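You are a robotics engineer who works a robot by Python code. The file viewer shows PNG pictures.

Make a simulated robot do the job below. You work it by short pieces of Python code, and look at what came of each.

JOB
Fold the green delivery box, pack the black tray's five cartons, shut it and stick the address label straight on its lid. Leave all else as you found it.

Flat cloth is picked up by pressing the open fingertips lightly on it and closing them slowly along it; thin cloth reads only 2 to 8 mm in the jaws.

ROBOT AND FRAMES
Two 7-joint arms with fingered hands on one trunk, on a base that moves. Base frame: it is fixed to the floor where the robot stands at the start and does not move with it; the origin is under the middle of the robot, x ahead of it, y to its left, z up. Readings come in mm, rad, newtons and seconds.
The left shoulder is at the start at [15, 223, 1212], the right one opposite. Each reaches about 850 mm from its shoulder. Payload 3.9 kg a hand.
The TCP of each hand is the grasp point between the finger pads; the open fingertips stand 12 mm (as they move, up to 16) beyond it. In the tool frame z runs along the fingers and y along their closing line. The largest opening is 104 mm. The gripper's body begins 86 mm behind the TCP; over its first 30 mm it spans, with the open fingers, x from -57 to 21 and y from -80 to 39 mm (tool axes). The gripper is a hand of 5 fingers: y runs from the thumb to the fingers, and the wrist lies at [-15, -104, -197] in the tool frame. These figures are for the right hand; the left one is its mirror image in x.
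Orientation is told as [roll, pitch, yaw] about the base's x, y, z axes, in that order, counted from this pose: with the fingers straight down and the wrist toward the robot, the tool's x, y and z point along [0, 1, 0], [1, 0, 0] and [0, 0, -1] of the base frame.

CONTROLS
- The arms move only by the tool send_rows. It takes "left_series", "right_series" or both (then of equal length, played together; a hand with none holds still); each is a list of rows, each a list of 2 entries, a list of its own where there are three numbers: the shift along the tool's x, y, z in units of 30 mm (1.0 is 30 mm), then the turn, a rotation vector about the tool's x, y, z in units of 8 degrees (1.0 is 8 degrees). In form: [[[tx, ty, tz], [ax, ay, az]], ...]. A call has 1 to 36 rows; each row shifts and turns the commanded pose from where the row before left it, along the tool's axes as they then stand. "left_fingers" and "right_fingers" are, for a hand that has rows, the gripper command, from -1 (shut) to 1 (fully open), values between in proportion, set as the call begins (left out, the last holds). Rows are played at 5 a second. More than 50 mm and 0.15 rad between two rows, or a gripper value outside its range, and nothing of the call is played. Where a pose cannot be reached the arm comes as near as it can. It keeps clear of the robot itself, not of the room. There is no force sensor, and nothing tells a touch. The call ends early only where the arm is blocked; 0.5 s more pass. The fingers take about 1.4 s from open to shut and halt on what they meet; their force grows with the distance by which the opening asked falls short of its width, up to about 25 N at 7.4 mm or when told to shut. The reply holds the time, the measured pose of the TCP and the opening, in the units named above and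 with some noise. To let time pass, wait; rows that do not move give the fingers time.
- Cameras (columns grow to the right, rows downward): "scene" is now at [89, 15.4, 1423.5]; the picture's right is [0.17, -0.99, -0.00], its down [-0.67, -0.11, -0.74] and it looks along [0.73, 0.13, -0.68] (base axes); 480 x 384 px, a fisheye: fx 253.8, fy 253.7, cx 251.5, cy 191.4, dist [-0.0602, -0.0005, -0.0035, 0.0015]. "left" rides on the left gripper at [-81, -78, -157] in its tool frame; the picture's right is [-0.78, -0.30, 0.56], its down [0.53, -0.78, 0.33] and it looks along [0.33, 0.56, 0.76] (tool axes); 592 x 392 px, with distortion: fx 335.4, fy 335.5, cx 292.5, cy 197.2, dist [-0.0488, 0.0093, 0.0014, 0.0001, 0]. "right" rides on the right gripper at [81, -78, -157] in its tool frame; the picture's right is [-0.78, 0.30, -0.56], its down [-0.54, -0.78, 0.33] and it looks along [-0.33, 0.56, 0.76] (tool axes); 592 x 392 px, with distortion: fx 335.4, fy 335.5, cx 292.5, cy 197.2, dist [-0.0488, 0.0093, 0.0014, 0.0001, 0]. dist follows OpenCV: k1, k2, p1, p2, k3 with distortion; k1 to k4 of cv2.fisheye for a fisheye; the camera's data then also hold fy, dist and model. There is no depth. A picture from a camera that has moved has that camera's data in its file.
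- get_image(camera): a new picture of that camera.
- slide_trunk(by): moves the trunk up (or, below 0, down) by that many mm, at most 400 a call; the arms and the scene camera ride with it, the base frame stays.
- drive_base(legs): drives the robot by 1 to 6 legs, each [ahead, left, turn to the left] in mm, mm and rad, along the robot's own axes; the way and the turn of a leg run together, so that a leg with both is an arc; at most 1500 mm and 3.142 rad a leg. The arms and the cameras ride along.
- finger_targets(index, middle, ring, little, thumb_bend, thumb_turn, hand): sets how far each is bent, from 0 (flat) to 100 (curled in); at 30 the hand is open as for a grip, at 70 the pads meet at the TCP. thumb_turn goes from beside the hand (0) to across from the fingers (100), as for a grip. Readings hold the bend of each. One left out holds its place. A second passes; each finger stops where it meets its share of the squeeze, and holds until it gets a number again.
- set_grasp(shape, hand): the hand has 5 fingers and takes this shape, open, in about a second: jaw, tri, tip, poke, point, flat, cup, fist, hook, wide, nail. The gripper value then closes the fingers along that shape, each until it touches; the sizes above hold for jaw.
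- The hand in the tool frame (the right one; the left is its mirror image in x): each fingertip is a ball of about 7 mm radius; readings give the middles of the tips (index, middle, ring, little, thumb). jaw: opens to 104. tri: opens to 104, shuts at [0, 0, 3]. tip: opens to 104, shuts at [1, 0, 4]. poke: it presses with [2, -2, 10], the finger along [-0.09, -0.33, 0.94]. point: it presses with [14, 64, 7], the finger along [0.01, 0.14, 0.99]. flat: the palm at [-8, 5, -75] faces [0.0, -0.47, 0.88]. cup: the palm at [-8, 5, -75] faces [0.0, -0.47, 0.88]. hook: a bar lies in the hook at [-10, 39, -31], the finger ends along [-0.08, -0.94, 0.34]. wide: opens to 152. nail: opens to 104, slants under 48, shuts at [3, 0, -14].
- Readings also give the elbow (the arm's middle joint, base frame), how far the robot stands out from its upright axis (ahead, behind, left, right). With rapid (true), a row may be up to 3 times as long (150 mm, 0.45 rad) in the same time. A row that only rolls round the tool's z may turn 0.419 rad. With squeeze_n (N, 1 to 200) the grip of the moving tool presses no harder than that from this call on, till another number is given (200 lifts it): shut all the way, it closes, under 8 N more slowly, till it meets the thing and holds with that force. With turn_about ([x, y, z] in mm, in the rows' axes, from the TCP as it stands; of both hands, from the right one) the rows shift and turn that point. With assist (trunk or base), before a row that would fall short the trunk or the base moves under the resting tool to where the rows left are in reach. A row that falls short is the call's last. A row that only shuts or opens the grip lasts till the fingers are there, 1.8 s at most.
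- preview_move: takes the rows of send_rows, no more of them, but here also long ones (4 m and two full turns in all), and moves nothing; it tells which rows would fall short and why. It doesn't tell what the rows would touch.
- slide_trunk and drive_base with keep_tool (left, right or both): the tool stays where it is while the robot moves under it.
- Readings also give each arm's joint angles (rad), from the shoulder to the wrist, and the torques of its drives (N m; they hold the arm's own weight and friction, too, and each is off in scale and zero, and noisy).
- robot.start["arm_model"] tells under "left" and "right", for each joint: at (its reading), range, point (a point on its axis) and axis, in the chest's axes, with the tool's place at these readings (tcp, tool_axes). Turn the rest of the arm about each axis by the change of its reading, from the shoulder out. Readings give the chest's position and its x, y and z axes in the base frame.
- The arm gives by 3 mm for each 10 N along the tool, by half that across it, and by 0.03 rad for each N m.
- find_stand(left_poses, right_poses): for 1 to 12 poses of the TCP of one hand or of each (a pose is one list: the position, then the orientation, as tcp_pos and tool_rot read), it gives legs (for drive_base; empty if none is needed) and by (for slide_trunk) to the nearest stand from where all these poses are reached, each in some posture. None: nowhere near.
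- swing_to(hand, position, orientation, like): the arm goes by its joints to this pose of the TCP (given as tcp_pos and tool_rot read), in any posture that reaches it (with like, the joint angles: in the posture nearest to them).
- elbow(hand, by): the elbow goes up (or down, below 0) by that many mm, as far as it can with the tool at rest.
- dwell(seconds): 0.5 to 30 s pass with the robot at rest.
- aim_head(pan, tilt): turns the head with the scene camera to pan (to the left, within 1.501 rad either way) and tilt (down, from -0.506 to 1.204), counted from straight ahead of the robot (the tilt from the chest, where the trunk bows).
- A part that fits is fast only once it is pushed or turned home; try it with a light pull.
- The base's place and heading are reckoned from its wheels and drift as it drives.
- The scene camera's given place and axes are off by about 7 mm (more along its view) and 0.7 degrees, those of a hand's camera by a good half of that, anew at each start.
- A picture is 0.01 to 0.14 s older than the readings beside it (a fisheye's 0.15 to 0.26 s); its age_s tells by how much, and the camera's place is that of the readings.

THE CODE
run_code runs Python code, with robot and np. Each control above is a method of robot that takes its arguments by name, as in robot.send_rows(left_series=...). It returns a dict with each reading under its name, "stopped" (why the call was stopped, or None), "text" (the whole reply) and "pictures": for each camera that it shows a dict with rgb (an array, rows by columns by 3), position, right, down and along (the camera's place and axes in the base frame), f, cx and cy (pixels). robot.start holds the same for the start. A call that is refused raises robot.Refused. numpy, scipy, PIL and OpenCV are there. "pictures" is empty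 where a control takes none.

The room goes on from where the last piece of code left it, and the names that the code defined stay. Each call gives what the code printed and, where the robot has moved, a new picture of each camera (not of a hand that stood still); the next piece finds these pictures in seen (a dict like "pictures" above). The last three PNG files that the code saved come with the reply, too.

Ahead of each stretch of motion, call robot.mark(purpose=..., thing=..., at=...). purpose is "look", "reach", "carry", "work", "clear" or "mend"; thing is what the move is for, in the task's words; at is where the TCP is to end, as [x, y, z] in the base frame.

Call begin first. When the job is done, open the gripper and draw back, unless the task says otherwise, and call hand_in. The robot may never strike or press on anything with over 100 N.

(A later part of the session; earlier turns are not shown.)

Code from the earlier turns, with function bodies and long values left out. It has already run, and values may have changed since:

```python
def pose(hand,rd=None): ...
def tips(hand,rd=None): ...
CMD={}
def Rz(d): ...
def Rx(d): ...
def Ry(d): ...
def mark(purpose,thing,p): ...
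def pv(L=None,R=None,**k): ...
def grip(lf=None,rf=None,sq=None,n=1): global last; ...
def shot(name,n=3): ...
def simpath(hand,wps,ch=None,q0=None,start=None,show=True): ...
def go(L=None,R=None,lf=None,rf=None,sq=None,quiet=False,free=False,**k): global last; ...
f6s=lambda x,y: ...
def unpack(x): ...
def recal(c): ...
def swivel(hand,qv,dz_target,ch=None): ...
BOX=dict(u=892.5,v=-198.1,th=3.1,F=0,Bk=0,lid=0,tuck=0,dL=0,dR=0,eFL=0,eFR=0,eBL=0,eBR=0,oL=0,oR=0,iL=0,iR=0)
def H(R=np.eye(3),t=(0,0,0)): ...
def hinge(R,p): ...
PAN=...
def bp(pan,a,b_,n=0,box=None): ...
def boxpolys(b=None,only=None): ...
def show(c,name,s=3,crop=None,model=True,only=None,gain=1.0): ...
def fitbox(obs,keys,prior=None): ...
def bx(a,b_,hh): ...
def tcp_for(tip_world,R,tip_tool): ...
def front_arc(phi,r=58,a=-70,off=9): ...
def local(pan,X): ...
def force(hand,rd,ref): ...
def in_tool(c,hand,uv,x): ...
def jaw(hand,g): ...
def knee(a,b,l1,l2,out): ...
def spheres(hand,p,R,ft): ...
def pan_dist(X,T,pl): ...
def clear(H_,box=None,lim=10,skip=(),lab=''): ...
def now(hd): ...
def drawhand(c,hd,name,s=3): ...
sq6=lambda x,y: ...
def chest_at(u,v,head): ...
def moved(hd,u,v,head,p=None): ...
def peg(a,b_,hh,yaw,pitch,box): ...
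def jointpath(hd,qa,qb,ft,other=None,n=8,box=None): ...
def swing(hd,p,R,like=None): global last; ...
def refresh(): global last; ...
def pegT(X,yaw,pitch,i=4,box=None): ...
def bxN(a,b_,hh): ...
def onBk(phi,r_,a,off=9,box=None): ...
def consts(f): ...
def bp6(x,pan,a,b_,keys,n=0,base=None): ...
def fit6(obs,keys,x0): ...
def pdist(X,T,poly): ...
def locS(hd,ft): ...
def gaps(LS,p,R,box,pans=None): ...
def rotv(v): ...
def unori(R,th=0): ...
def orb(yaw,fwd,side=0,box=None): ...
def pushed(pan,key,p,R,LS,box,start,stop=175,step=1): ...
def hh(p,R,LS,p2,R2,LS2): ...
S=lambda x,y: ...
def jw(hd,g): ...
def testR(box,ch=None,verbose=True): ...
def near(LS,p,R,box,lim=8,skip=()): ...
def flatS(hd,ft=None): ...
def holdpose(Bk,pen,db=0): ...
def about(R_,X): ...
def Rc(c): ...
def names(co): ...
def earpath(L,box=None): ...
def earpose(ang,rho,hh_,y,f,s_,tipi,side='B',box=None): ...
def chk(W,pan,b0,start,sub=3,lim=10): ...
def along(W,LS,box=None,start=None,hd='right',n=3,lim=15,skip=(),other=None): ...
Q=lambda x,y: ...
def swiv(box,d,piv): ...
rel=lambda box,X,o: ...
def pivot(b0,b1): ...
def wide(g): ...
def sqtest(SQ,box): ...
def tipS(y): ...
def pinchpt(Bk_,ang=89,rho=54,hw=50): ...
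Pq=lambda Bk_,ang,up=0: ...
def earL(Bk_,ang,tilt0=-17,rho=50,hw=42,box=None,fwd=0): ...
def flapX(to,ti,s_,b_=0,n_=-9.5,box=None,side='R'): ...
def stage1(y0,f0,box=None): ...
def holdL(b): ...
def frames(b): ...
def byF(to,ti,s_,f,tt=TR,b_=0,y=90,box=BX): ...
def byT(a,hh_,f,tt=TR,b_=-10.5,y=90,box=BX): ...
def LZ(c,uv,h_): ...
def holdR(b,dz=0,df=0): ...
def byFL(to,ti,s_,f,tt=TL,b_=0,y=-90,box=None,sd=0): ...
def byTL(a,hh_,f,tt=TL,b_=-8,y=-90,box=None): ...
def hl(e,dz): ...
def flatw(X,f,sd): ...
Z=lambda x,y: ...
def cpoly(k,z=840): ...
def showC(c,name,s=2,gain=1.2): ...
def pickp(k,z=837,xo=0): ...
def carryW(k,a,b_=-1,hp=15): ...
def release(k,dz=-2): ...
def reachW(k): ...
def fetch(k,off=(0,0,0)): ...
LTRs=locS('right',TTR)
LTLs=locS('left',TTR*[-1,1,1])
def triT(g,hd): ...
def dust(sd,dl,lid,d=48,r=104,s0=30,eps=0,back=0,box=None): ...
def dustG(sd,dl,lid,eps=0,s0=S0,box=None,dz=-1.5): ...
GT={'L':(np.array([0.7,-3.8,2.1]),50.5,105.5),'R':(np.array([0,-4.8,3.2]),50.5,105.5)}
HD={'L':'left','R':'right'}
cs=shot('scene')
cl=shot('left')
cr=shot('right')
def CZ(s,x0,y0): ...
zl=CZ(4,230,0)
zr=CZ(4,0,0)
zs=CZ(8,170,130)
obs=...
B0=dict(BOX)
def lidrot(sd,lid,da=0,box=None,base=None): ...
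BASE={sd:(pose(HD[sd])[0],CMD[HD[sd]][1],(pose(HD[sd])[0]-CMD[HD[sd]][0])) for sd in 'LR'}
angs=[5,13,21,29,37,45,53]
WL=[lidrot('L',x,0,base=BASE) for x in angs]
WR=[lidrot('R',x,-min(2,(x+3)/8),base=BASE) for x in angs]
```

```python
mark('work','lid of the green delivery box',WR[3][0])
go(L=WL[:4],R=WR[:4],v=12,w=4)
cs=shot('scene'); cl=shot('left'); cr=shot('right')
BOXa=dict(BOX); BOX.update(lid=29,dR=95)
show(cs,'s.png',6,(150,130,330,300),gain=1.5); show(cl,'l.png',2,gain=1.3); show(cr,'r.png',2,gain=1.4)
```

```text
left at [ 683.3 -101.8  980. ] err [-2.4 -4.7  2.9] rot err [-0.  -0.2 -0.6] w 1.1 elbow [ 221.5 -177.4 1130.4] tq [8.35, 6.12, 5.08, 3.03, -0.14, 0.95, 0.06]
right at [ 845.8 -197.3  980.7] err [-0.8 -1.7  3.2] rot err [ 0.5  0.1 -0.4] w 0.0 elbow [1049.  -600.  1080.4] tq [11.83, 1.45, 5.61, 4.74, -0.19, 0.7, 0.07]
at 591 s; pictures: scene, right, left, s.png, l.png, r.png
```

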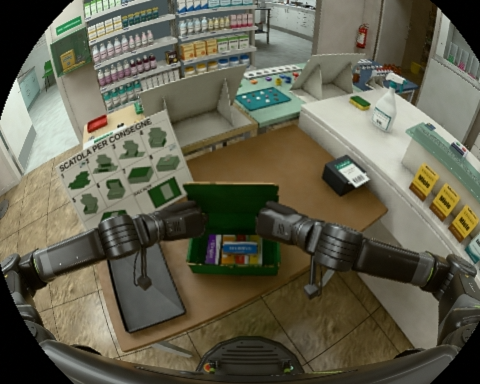

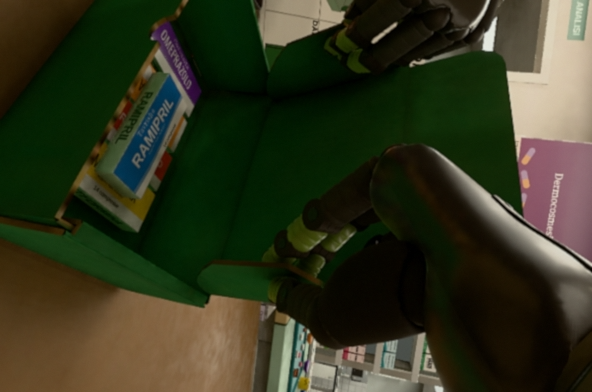

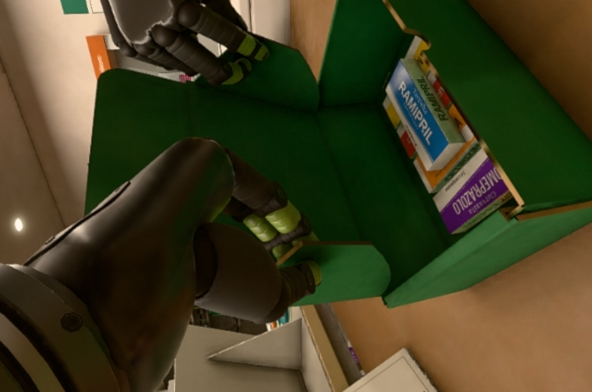

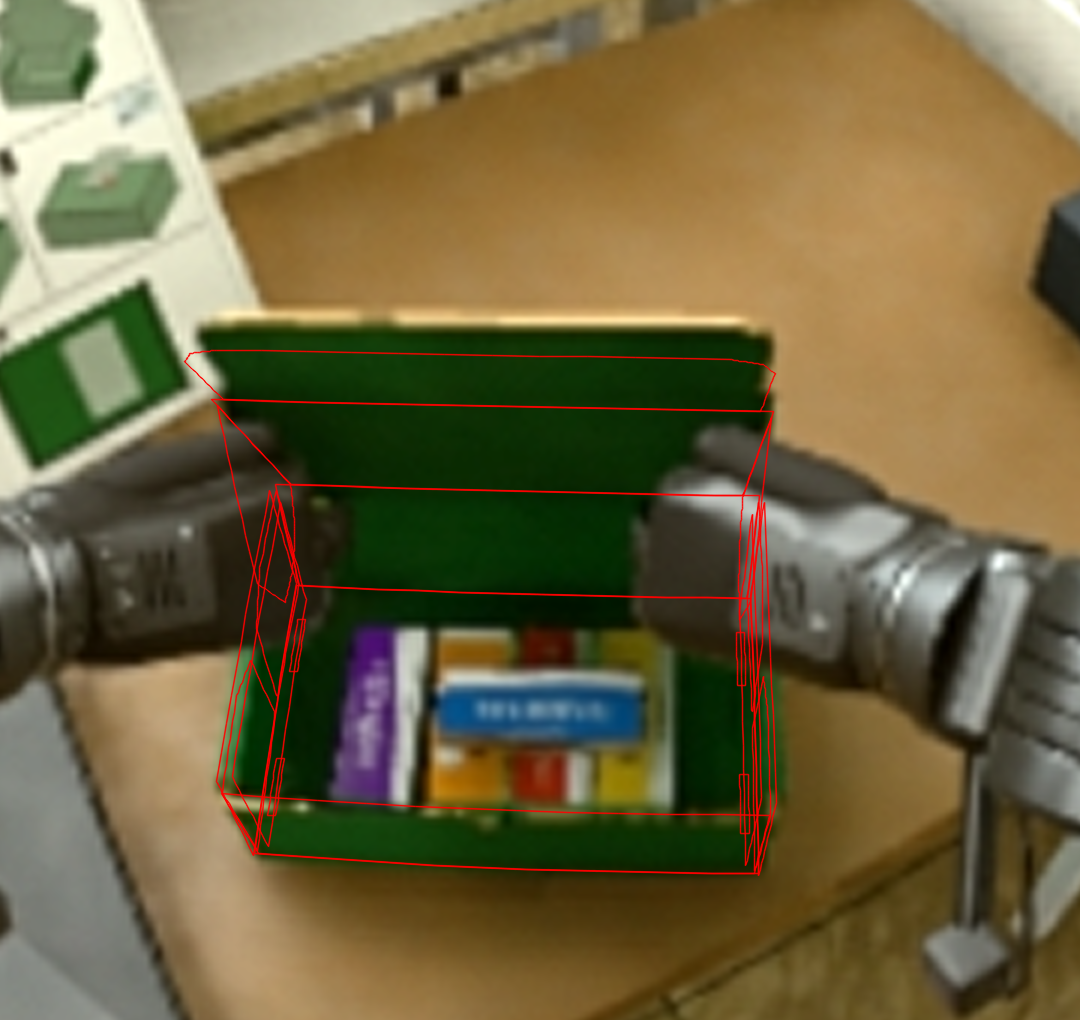

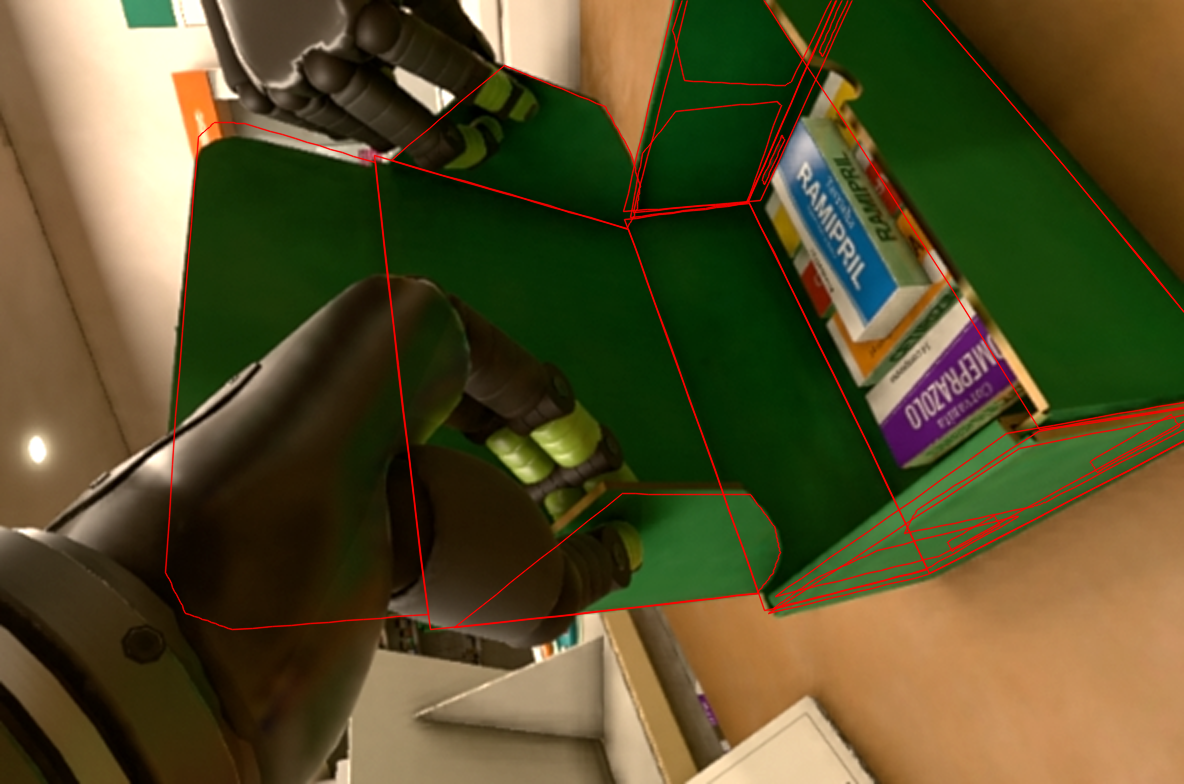

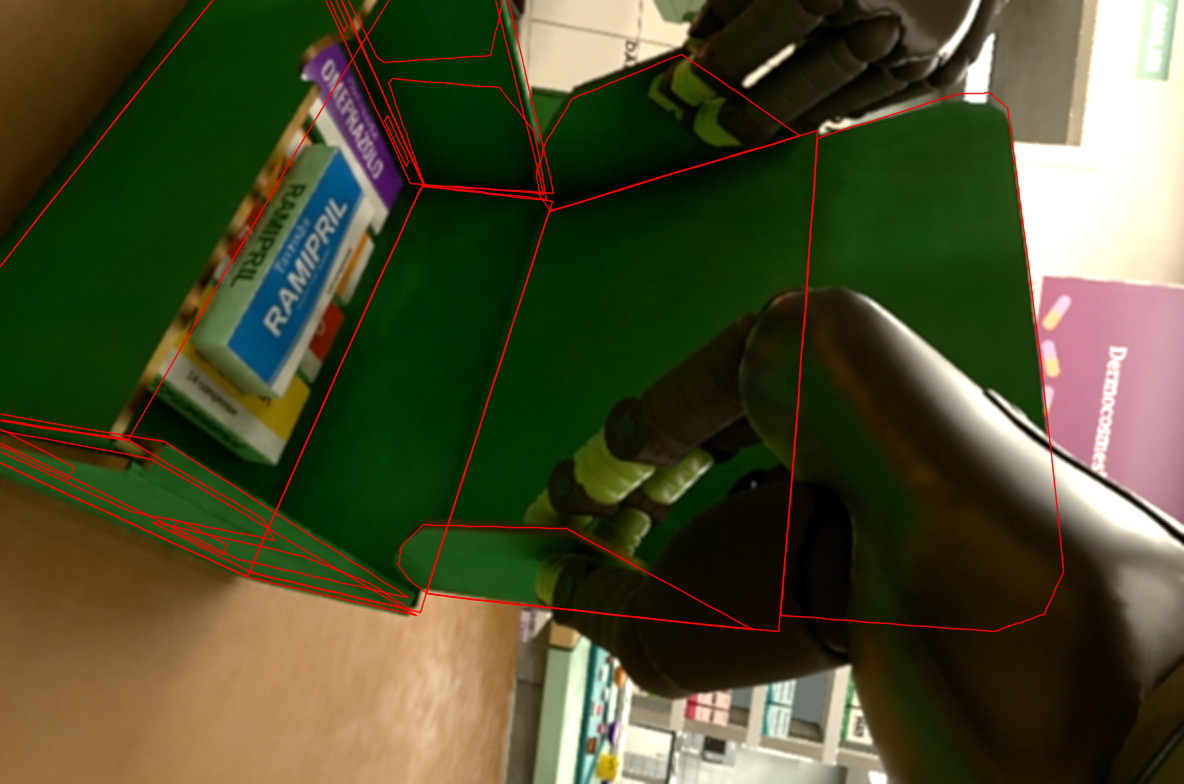

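```python
WL2=[lidrot('L',x,0,box=BOXa,base=BASE) for x in (37,45,54)]; WR2=[lidrot('R',x,-2,box=BOXa,base=BASE) for x in (37,45,54)]
mark('work','lid of the green delivery box',WR2[-1][0])
go(L=WL2,R=WR2,v=10,w=4)
cs=shot('scene'); cl=shot('left'); cr=shot('right')
BOX.update(lid=53,dR=95)
show(cs,'s.png',6,(150,130,330,300),gain=1.5); show(cl,'l.png',2,gain=1.5); show(cr,'r.png',2,gain=1.6)
```

```text
left at [ 667.9 -121.7  935.2] err [-5.  -3.5  2.4] rot err [ 0.1  0.  -0.5] w 1.0 elbow [ 198.3 -308.8 1036. ] tq [5.17, 5.95, 2.62, 5.97, -0.11, 0.78, 0.04]
right at [ 833.5 -219.4  934.6] err [-0.5 -2.9  1.9] rot err [ 0.4 -0.1  0.1] w 0.2 elbow [ 985.1 -684.7 1013.7] tq [6.59, 2.11, 4.08, 5.44, -0.29, 0.37, 0.19]
at 593 s; pictures: scene, right, left, s.png, l.png, r.png
```

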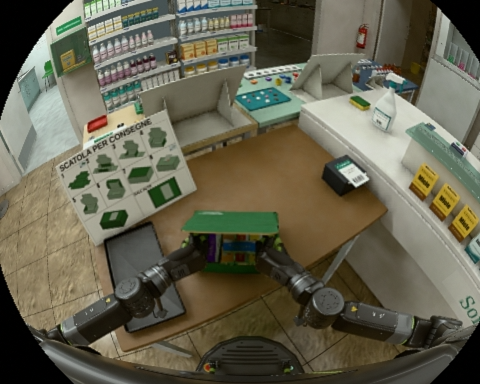

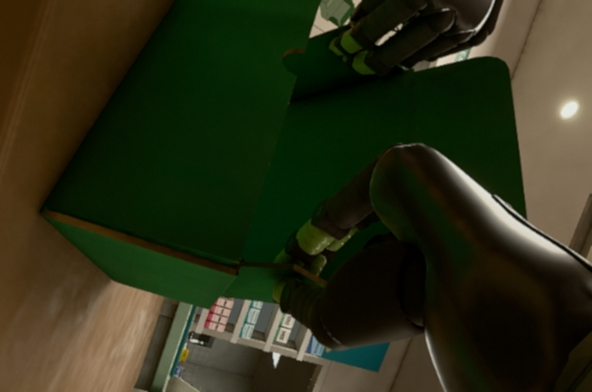

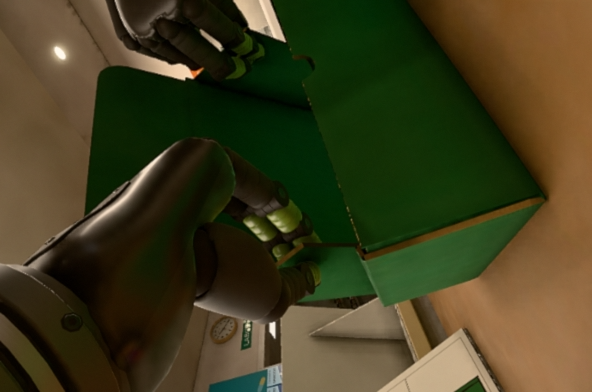

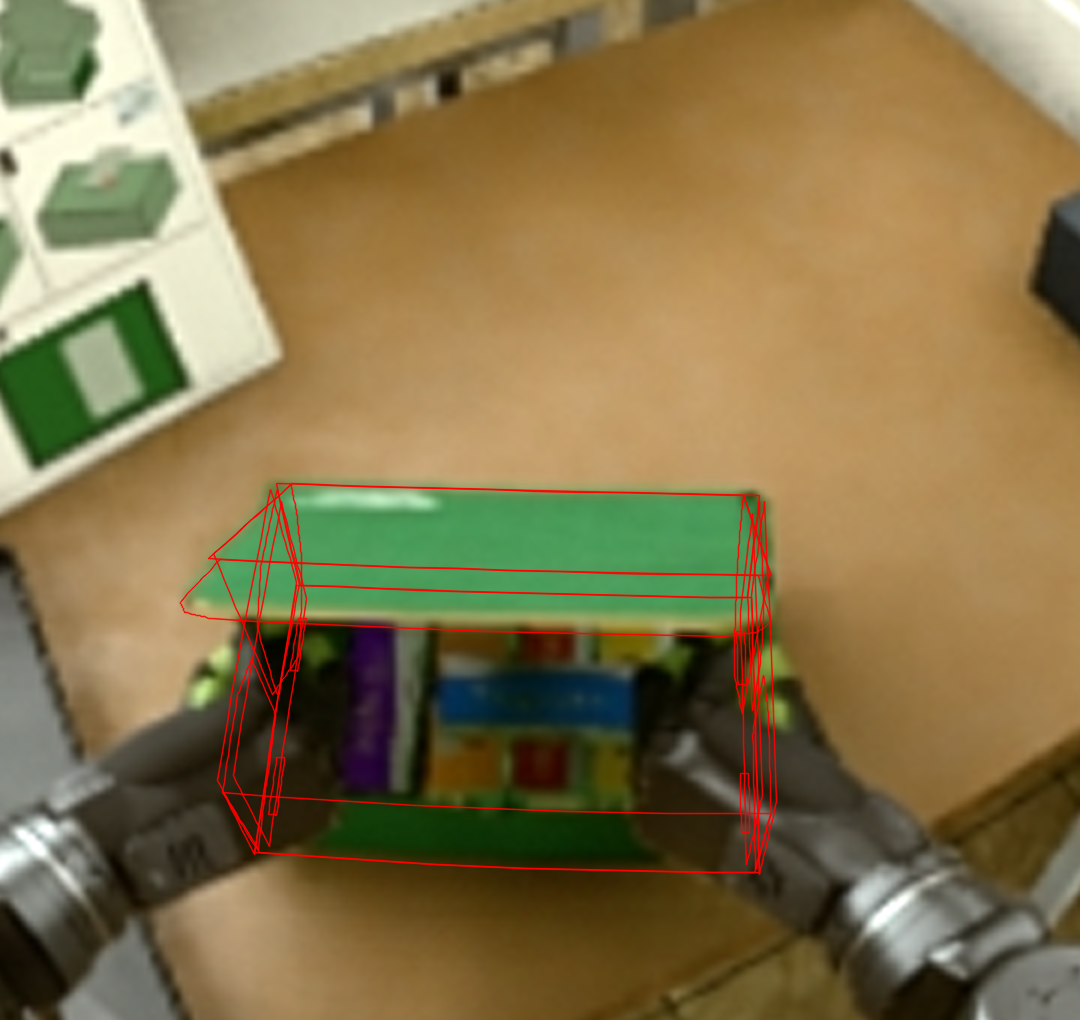

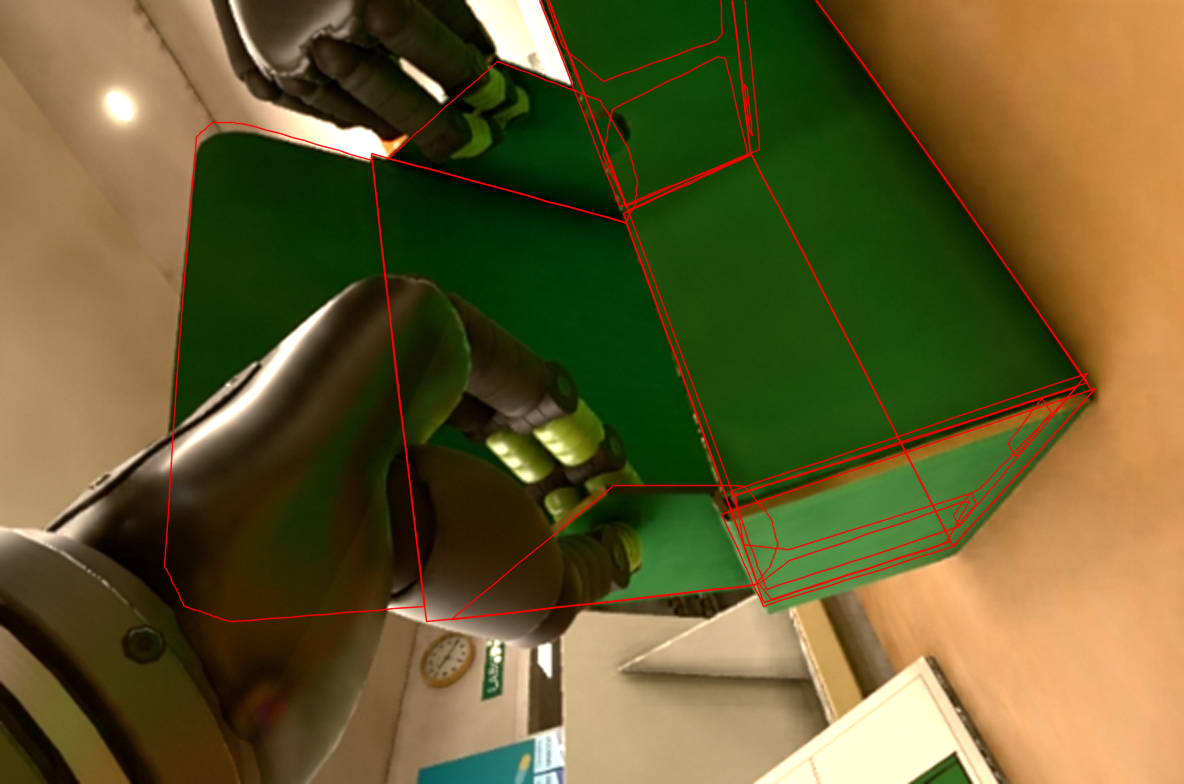

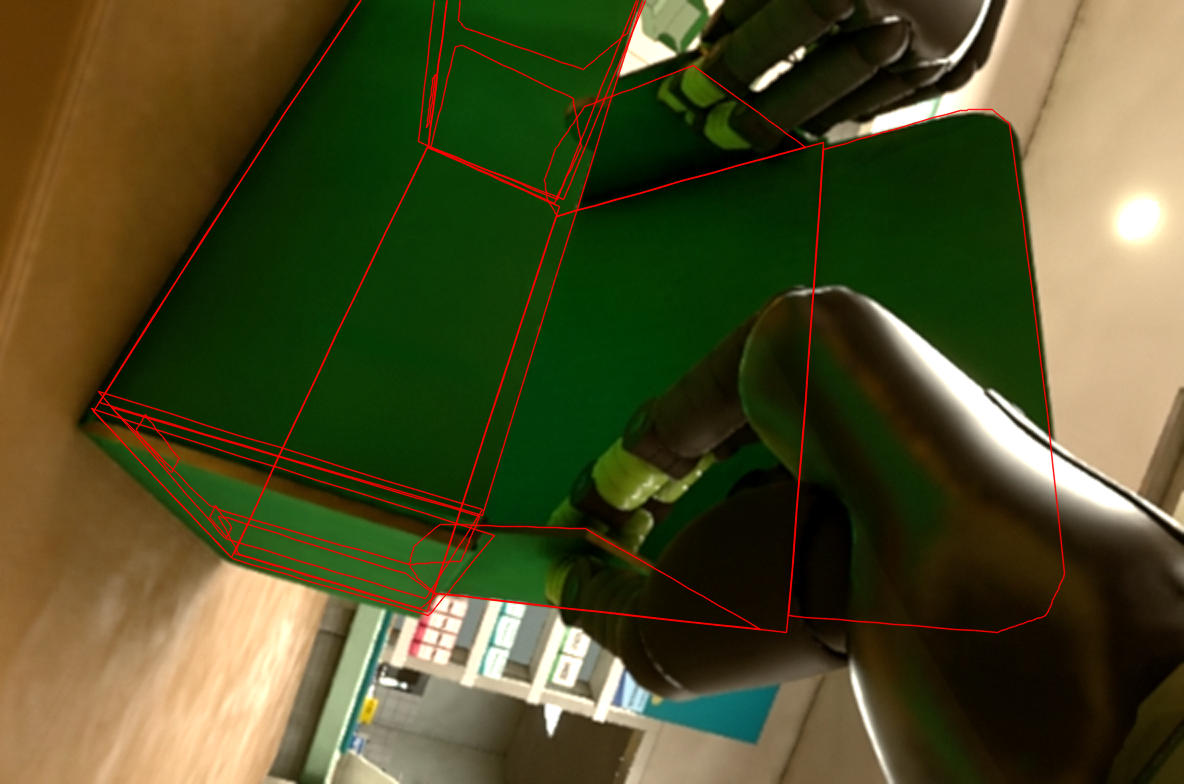

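```python
mark('clear','dust flaps of the green delivery box',CMD['right'][0])
grip(lf=-0.08,rf=-0.08)
cs=shot('scene'); cl=shot('left'); cr=shot('right')
BOX.update(dL=89,dR=89)
show(cs,'s.png',6,(150,130,330,300),gain=1.5); show(cl,'l.png',2,gain=1.5); show(cr,'r.png',2,gain=1.6)
```

```text
left at [ 669.3 -120.   932.9] err [-3.7 -1.8  0.1] rot err [ 0.1  0.2 -0.5] w 47.3 elbow [ 197.5 -309.2 1035. ] tq [5.04, 6.87, 3.44, 5.05, -0.14, 0.39, 0.14]
right at [ 835.9 -215.6  930.9] err [ 1.9  0.9 -1.8] rot err [ 0.  -0.   0.1] w 47.0 elbow [ 985.3 -681.7 1015.8] tq [8.97, 3.39, 4.89, 6.68, -0.76, 0.14, 0.01]
at 596 s; pictures: scene, right, left, s.png, l.png, r.png
```

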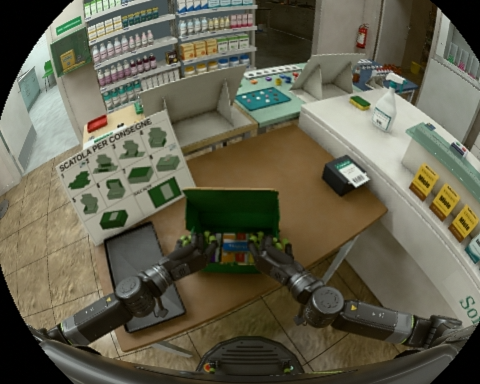

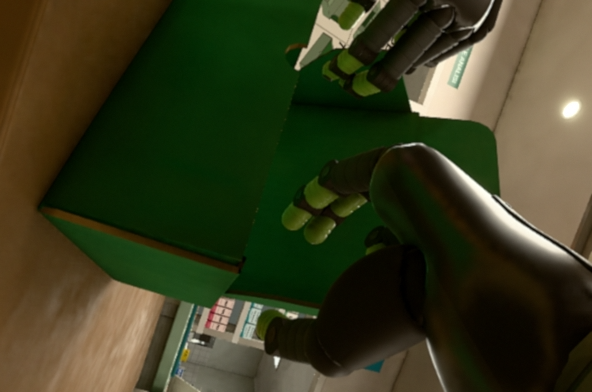

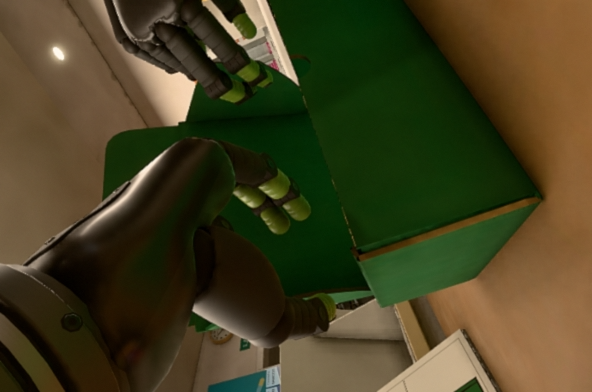

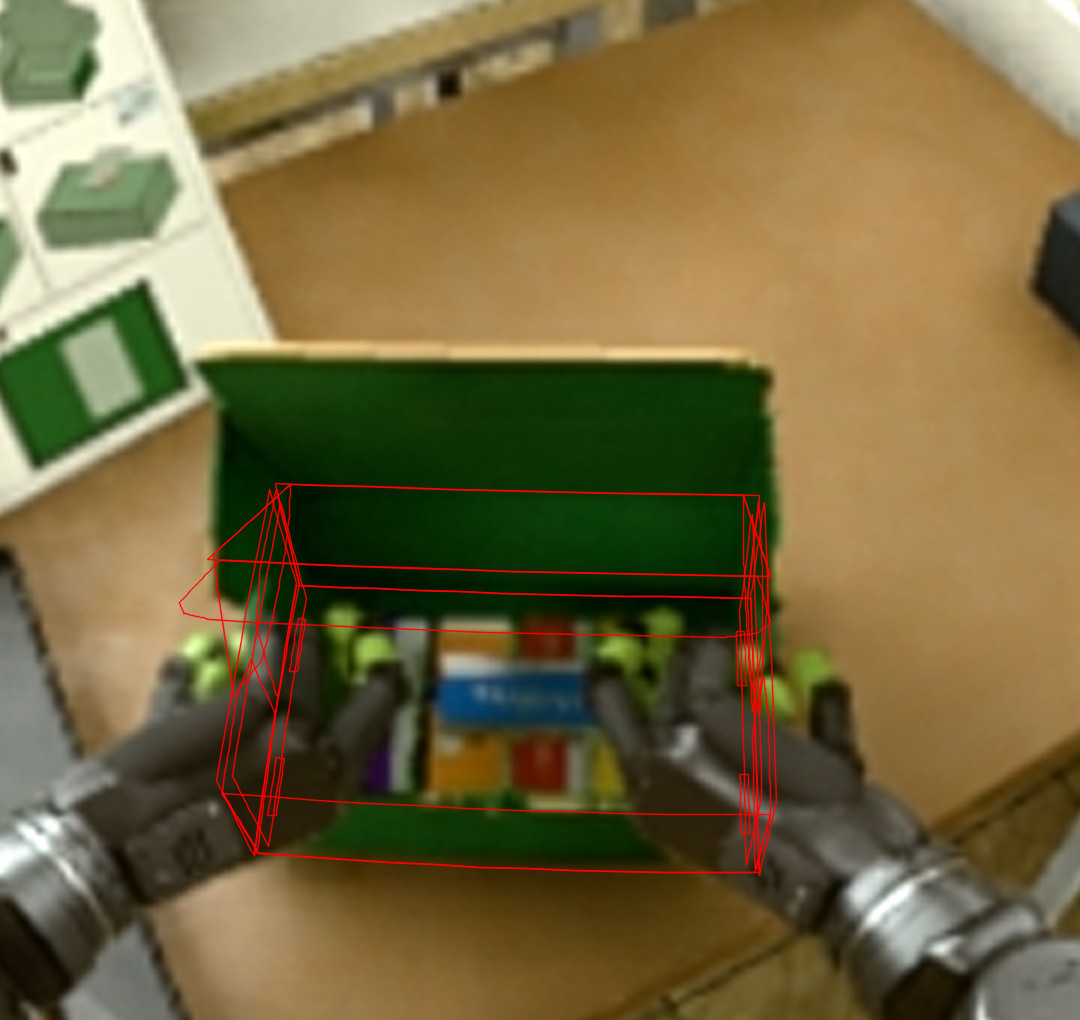

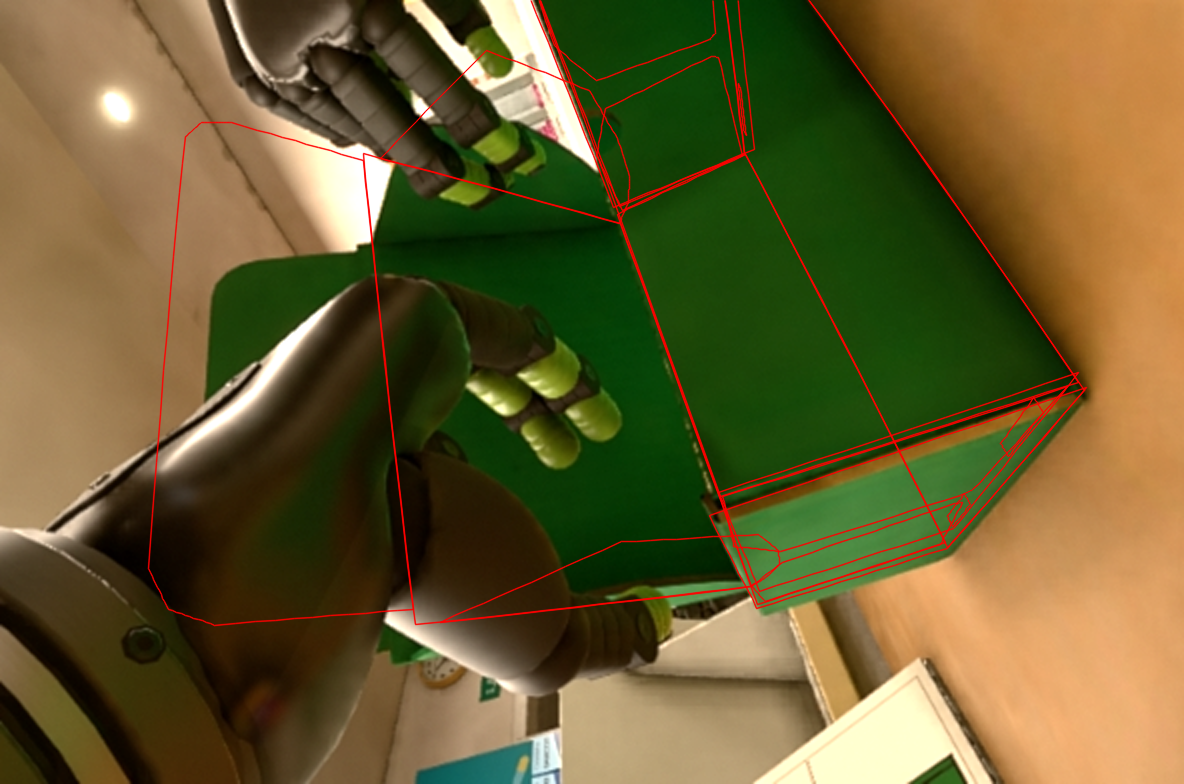

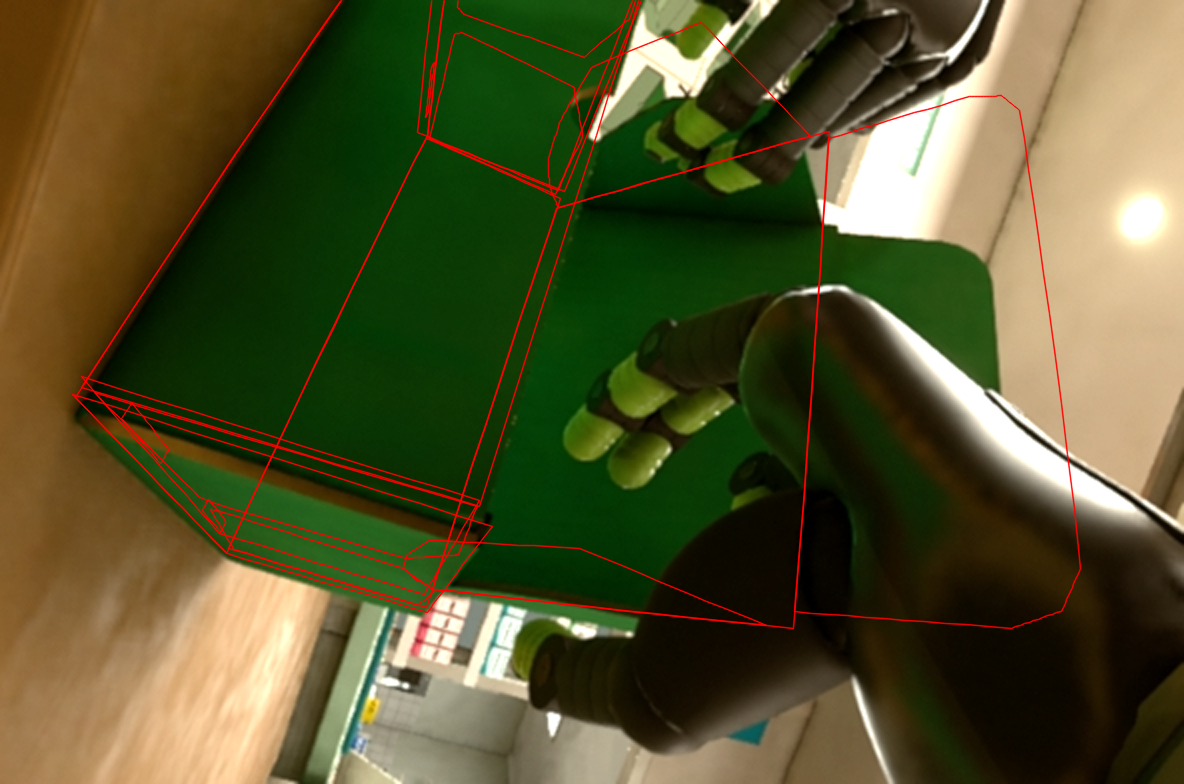

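```python
BOX.update(lid=28,tuck=0,dL=86,dR=86)
z6=CZ(6,150,130)
obs=[(cl,'lid',106.8,303,Q(357,247)),(cr,'lid',-106.8,303,Q(836,226)),(cr,'lid',-106.8,295,Q(822,222)),(cl,'lid',106.8,295,Q(373,244)),
(cs,'tuck',-86,374,z6(222,350)),(cs,'tuck',86,374,z6(735,357)),
(cl,'base',-117.5,-77.5,Q(1083,395)),(cr,'base',117.5,-77.5,Q(79,415)),(cl,'oL',-196,77.4,Q(764,611)),(cr,'oR',196,77.4,Q(425,613)),
(cl,'oL',-196,-77.4,Q(722,520)),(cr,'oR',196,-77.4,Q(478,550))]
fitbox(obs,['u','v','th','lid','tuck'])
show(cs,'s.png',6,(150,130,330,300),gain=1.5); show(cl,'l.png',2,gain=2.2); show(cr,'r.png',2,gain=2.2)
```

```text
{'u': 768.2, 'v': -135.9, 'th': -30.3, 'lid': 31.8, 'tuck': -3.4} res [ 1.7 -0.9 -2.5 -1.2 -3.7  0.4  1.5  0.2 -0.6  0.2 -0.7 -0.2 -1.9 -0.4  0.7  1.5 -3.1  0.2  0.6 -1.  -6.4 -2.7  3.1 -5.7]
at 596 s; pictures: s.png, l.png, r.png
```

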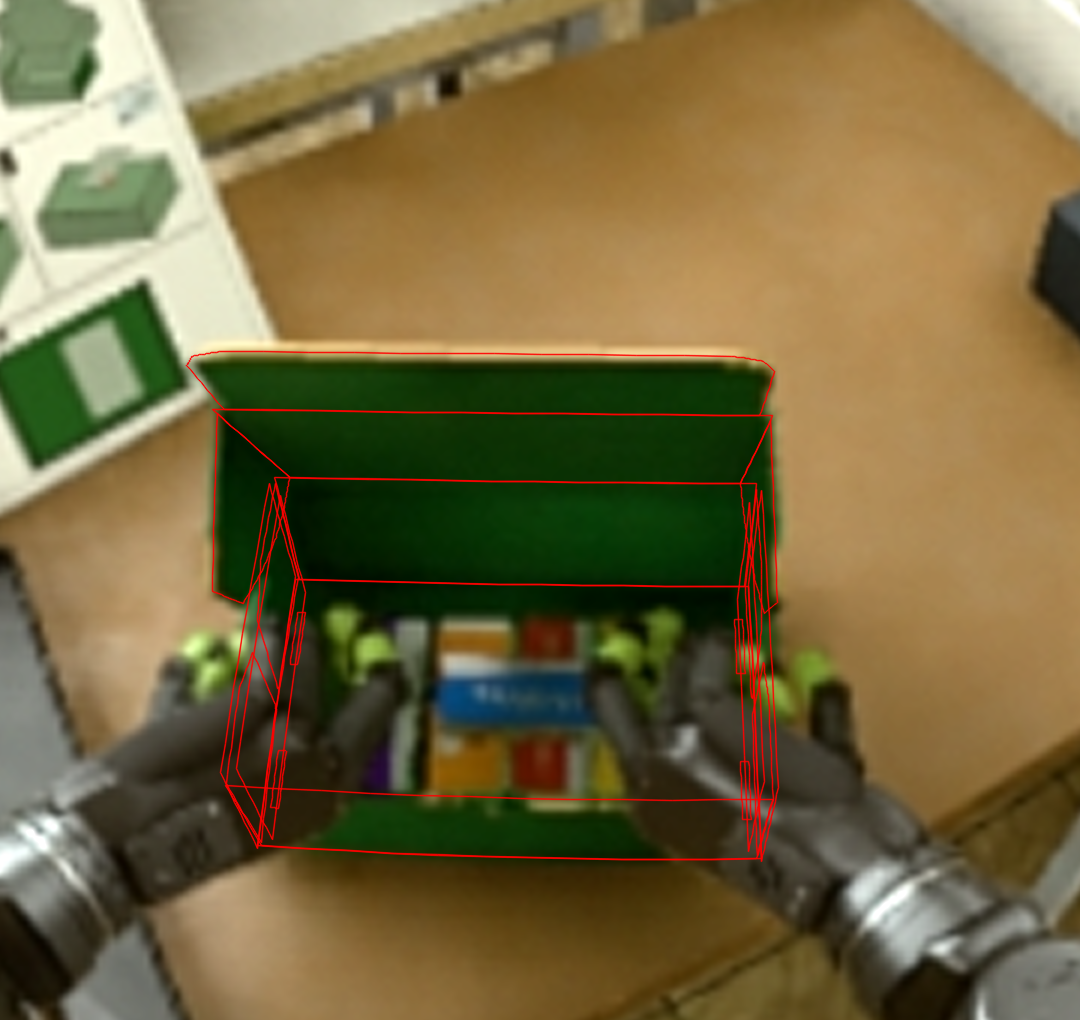

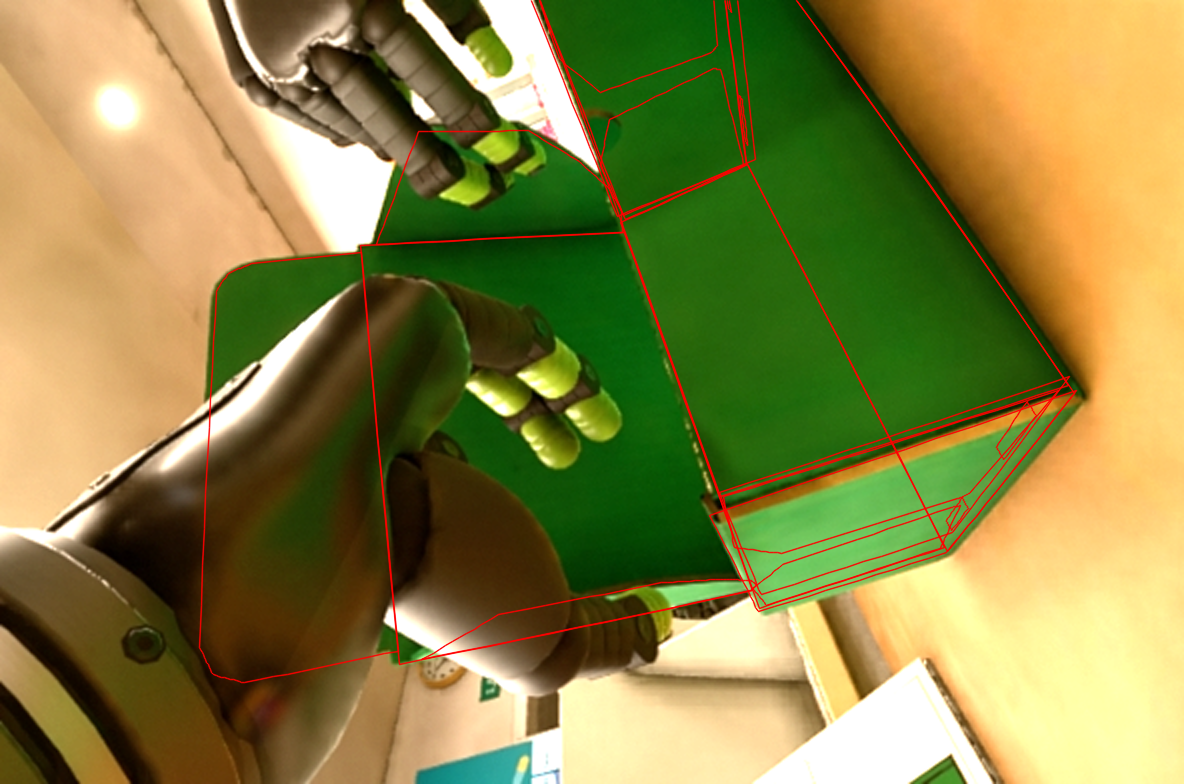

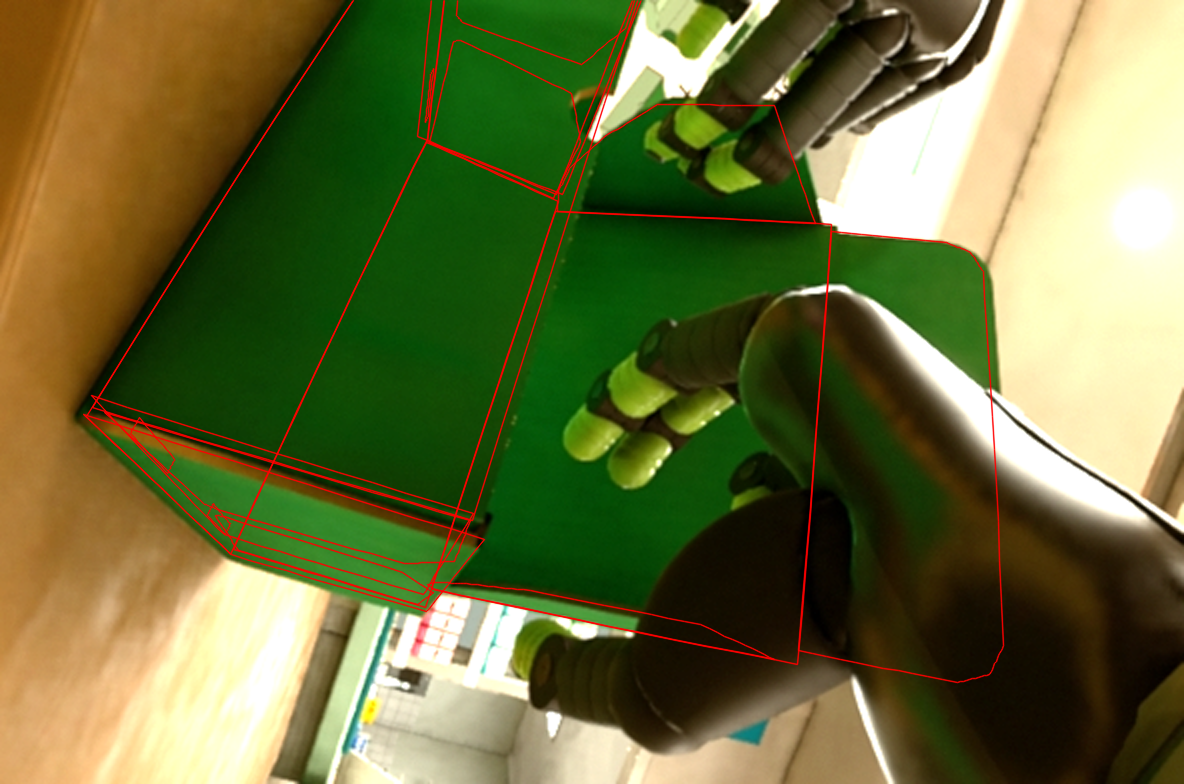

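```python
BOX.update(u=767.0,v=-138.0,th=-30.5,lid=30.5,tuck=-1)
from scipy.optimize import brentq
HB=np.array([76+79*np.cos(np.radians(BOX['Bk'])),79*np.sin(np.radians(BOX['Bk']))]); RT=9.0
dv=lambda a:np.array([np.cos(np.radians(a)),np.sin(np.radians(a))])
def cfg(lid,tk,s):
    a1=BOX['Bk']+lid; C=HB+148*dv(a1); return C+s*dv(a1+tk)+RT*dv(a1+tk-90), C, C+71*dv(a1+tk)
def solve2(P,s):
    l2=np.hypot(s,RT); off=np.degrees(np.arctan2(RT,s)); D=P-HB; L=np.linalg.norm(D)
    c=(L*L-148**2-l2*l2)/(2*148*l2)
    if abs(c)>1: return None
    t2=np.degrees(np.arccos(c)); a1=np.degrees(np.arctan2(D[1],D[0]))-np.degrees(np.arctan2(l2*np.sin(np.radians(t2)),148+l2*c))
    return a1-BOX['Bk'],t2+off
def design(mu,kr=1.0,Mf=10,s0=66,lidcap=None):
    # sticking path on the edge of the cone; moments in crease-degrees
    out=[]; lmax=56; s=s0; prev=None
    for tk in np.arange(0,106,2.5):
        for it in range(5):
            fac=(148*np.cos(np.radians(tk))+s-mu*(148*np.sin(np.radians(tk))-RT*0))/s
            Ml=kr*tk*fac-Mf
            lid=Ml if Ml>=lmax else lmax-(lmax-max(Ml,0))*0.45
            if prev is not None: s=prev[2]-7.5*np.radians(lid+tk-prev[0]-prev[1])
        lmax=max(lmax,lid); prev=(lid,tk,s); out.append(prev)
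    return np.array(out)
for mu in (0.35,0.5,0.7,1.0):
  for kr in (0.95,):
    o=design(mu,kr); print('mu',mu,'kr',kr)
    for r_ in o[::4]:
        P,C,T_=cfg(*r_); print('   lid %.0f tuck %.0f s %.0f thumb'%tuple(r_),P.round(),'tip',T_.round())
```

```text
mu 0.35 kr 0.95
   lid 31 tuck 0 s 66 thumb [ -6. 274.] tip [-16. 275.]
   lid 40 tuck 10 s 64 thumb [-43. 250.] tip [-55. 249.]
   lid 52 tuck 20 s 61 thumb [-81. 209.] tip [-94. 205.]
   lid 70 tuck 30 s 57 thumb [-110.  144.] tip [-124.  134.]
   lid 85 tuck 40 s 54 thumb [-115.   84.] tip [-125.   67.]
   lid 88 tuck 50 s 52 thumb [-109.   64.] tip [-116.   44.]
   lid 84 tuck 60 s 51 thumb [-104.   70.] tip [-109.   49.]
   lid 75 tuck 70 s 51 thumb [-97.  93.] tip [-103.   72.]
   lid 62 tuck 80 s 51 thumb [-84. 127.] tip [-91. 106.]
   lid 49 tuck 90 s 52 thumb [-65. 154.] tip [-73. 135.]
   lid 49 tuck 100 s 51 thumb [-59. 148.] tip [-63. 127.]
mu 0.5 kr 0.95
   lid 31 tuck 0 s 66 thumb [ -6. 274.] tip [-16. 275.]
   lid 40 tuck 10 s 64 thumb [-43. 251.] tip [-54. 249.]
   lid 51 tuck 20 s 61 thumb [-78. 213.] tip [-91. 208.]
   lid 63 tuck 30 s 58 thumb [-103.  164.] tip [-116.  155.]
   lid 73 tuck 40 s 55 thumb [-112.  122.] tip [-124.  108.]
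   lid 73 tuck 50 s 54 thumb [-108.  115.] tip [-118.   99.]
   lid 67 tuck 60 s 53 thumb [-99. 126.] tip [-109.  109.]
   lid 56 tuck 70 s 54 thumb [-84. 151.] tip [-94. 134.]
   lid 41 tuck 80 s 54 thumb [-59. 182.] tip [-70. 166.]
   lid 41 tuck 90 s 53 thumb [-54. 174.] tip [-63. 156.]
   lid 41 tuck 100 s 52 thumb [-48. 167.] tip [-55. 146.]
mu 0.7 kr 0.95
   lid 31 tuck 0 s 66 thumb [ -6. 274.] tip [-16. 275.]
   lid 39 tuck 10 s 64 thumb [-42. 251.] tip [-53. 250.]
   lid 49 tuck 20 s 61 thumb [-75. 217.] tip [-88. 213.]
   lid 56 tuck 30 s 59 thumb [-91. 188.] tip [-104.  181.]
   lid 59 tuck 40 s 57 thumb [-97. 167.] tip [-110.  157.]
   lid 56 tuck 50 s 56 thumb [-91. 169.] tip [-103.  157.]
   lid 47 tuck 60 s 56 thumb [-75. 185.] tip [-87. 173.]
   lid 33 tuck 70 s 57 thumb [-48. 208.] tip [-60. 197.]
   lid 33 tuck 80 s 55 thumb [-44. 200.] tip [-56. 186.]
   lid 33 tuck 90 s 54 thumb [-41. 191.] tip [-51. 175.]
   lid 33 tuck 100 s 53 thumb [-36. 183.] tip [-44. 165.]
mu 1.0 kr 0.95
   lid 31 tuck 0 s 66 thumb [ -6. 274.] tip [-16. 275.]
   lid 39 tuck 10 s 64 thumb [-40. 253.] tip [-52. 252.]
   lid 47 tuck 20 s 61 thumb [-70. 223.] tip [-82. 219.]
   lid 51 tuck 30 s 59 thumb [-82. 203.] tip [-95. 197.]
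   lid 49 tuck 40 s 58 thumb [-79. 199.] tip [-93. 191.]
   lid 41 tuck 50 s 58 thumb [-64. 210.] tip [-78. 201.]
   lid 31 tuck 60 s 58 thumb [-42. 224.] tip [-55. 215.]
   lid 31 tuck 70 s 57 thumb [-42. 214.] tip [-55. 203.]
   lid 31 tuck 80 s 56 thumb [-40. 204.] tip [-53. 191.]
   lid 31 tuck 90 s 54 thumb [-37. 195.] tip [-48. 179.]
   lid 31 tuck 100 s 53 thumb [-32. 187.] tip [-42. 169.]
at 596 s; pictures: none, as the robot has not moved
```

```python
print(np.round((tips('left')-pose('left')[0])@pose('left')[1],1)); print(np.round((tips('right')-pose('right')[0])@pose('right')[1],1))
TL=triT(1,'left'); TR=triT(1,'right'); print(TL)
LFl=locS('left',TL); LFr=locS('right',TR)
RBX=frames(BOX)['base'][:3,:3]
def Rback(gam,tilt,yaw):
    y=np.array([-1.,0,0]); z=np.array([0,0,-1.]); R0=np.c_[np.cross(y,z),y,z]
    return RBX@Rz(yaw)@Rx(-tilt)@Ry(gam)@R0
for gam,tilt,yaw in [(12,8,-4),(15,5,-4),(20,5,-3),(12,0,-4),(10,10,-5)]:
    R_=Rback(gam,tilt,yaw); p=tcp_for(bx(-20,81.2+9.5,66),R_,TR[0])
    print(gam,tilt,yaw,'TCP',local('base',p).round(),'thumb',local('base',p+R_@TR[4]).round(1),near(LFr,p,R_,BOX,25))
    g_=LFr[0]@R_.T+p; d,L_=pdist(g_,frames(BOX)['Bk'],PAN['Bk']); d=d-LFr[1]
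    print('    ',{k:round(float(d[LFr[2]==k].min()),1) for k in ('Itip','Id','Ip','Ttip','Td','Tp','palm')})
    simpath('right',[(p,R_)])
```

```text
[[ -7.2  31.    3.7]
 [  8.8  31.1   4.2]
 [ 25.2  -7.  -55.3]
 [ 36.9  -7.5 -62.7]
 [ -0.1 -31.7   3.3]]
[[  9.1  30.7   4. ]
 [ -8.9  31.1   3.7]
 [-25.3  -7.4 -55.9]
 [-35.8  -8.9 -62.3]
 [  0.2 -32.    3.2]]
[[ -9.   59.    3.5]
 [  9.   59.    4. ]
 [ 25.   -7.3 -54. ]
 [ 36.5  -8.  -61. ]
 [ -0.  -59.5   2.5]]
12 8 -4 TCP [39. 94. 56.] thumb [96.2 88.2 41.3] {'Bk': (0.5, 'Td'), 'lid': (0.6, 'Td'), 'tuck': (22.6, 'cam'), 'eBR': (12.5, 'Ttip'), 'dR': (8.5, 'Td'), 'oR': (14.7, 'Ttip'), 'iR': (13.7, 'Ttip')}
     {'Itip': 2.0, 'Id': 1.4, 'Ip': 16.1, 'Ttip': 0.9, 'Td': 0.5, 'Tp': 7.0, 'palm': 51.5}
right [848.3 -76.5 878. ] err 0/0 worst 0 elbow [ 990. -414. 1140.] wrist [ 988. -126. 1046.] q [1.14, 0.26, -1.48, 0.83, 2.18, -0.96, -1.26]
15 5 -4 TCP [38. 95. 53.] thumb [94.9 89.1 35.6] {'Bk': (-0.7, 'Td'), 'lid': (-0.7, 'Td'), 'eBR': (14.3, 'Td'), 'dR': (7.5, 'Td'), 'oR': (16.3, 'Ttip'), 'iR': (15.4, 'Ttip')}
     {'Itip': 2.0, 'Id': 0.6, 'Ip': 14.3, 'Ttip': 2.1, 'Td': -0.7, 'Tp': 1.8, 'palm': 48.2}
right [848.  -76.  875.4] err 0/0 worst 0 elbow [ 999. -424. 1138.] wrist [ 990. -138. 1037.] q [1.13, 0.3, -1.52, 0.89, 2.26, -0.88, -1.34]
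20 5 -3 TCP [37. 95. 48.] thumb [91.8 90.4 25.8] {'base': (21.2, 'Ttip'), 'Bk': (-1.2, 'Tp'), 'lid': (-1.2, 'Tp'), 'eBR': (12.6, 'Tp'), 'dR': (5.7, 'Tp'), 'oR': (15.8, 'Tp'), 'iR': (14.7, 'Tp'), 'table': (20, 'Ttip')}
     {'Itip': 2.0, 'Id': 0.5, 'Ip': 12.3, 'Ttip': 4.1, 'Td': 0.3, 'Tp': -1.2, 'palm': 43.0}
right [847.2 -74.7 870.4] err 0/0 worst 0 elbow [ 974. -371. 1216.] wrist [1001. -143. 1018.] q [1.44, 0.13, -2.52, 0.82, 0.52, 0.86, 1.13]
12 0 -4 TCP [39. 96. 57.] thumb [96.5 91.6 42.3] {'Bk': (-1.2, 'Td'), 'lid': (-1.2, 'Td'), 'tuck': (23.6, 'cam'), 'eBR': (14.1, 'Ttip'), 'dR': (7.5, 'Td'), 'oR': (16.2, 'Ttip'), 'iR': (15.8, 'Td')}
     {'Itip': 2.0, 'Id': -0.5, 'Ip': 14.5, 'Ttip': 4.1, 'Td': -1.2, 'Tp': 5.9, 'palm': 50.6}
right [849.1 -75.4 879.2] err 0/0 worst 0 elbow [1010. -430. 1146.] wrist [ 976. -144. 1051.] q [1.15, 0.34, -1.55, 1.01, 2.14, -0.79, -1.26]
10 10 -5 TCP [39. 93. 58.] thumb [96.9 86.  45.1] {'Bk': (-1.7, 'Ttip'), 'lid': (-0.7, 'Td'), 'tuck': (18.2, 'cam'), 'eBR': (10.8, 'Ttip'), 'dR': (7.8, 'Td'), 'oR': (13.1, 'Ttip'), 'iR': (11.5, 'Ttip')}
     {'Itip': 2.0, 'Id': 1.7, 'Ip': 17.1, 'Ttip': -1.7, 'Td': -1.3, 'Tp': 9.6, 'palm': 53.4}
right [848.1 -77.5 879.7] err 0/0 worst 0 elbow [ 986. -410. 1139.] wrist [ 986. -120. 1051.] q [1.14, 0.25, -1.45, 0.81, 2.12, -1.0, -1.19]
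at 596 s; pictures: none, as the robot has not moved
```

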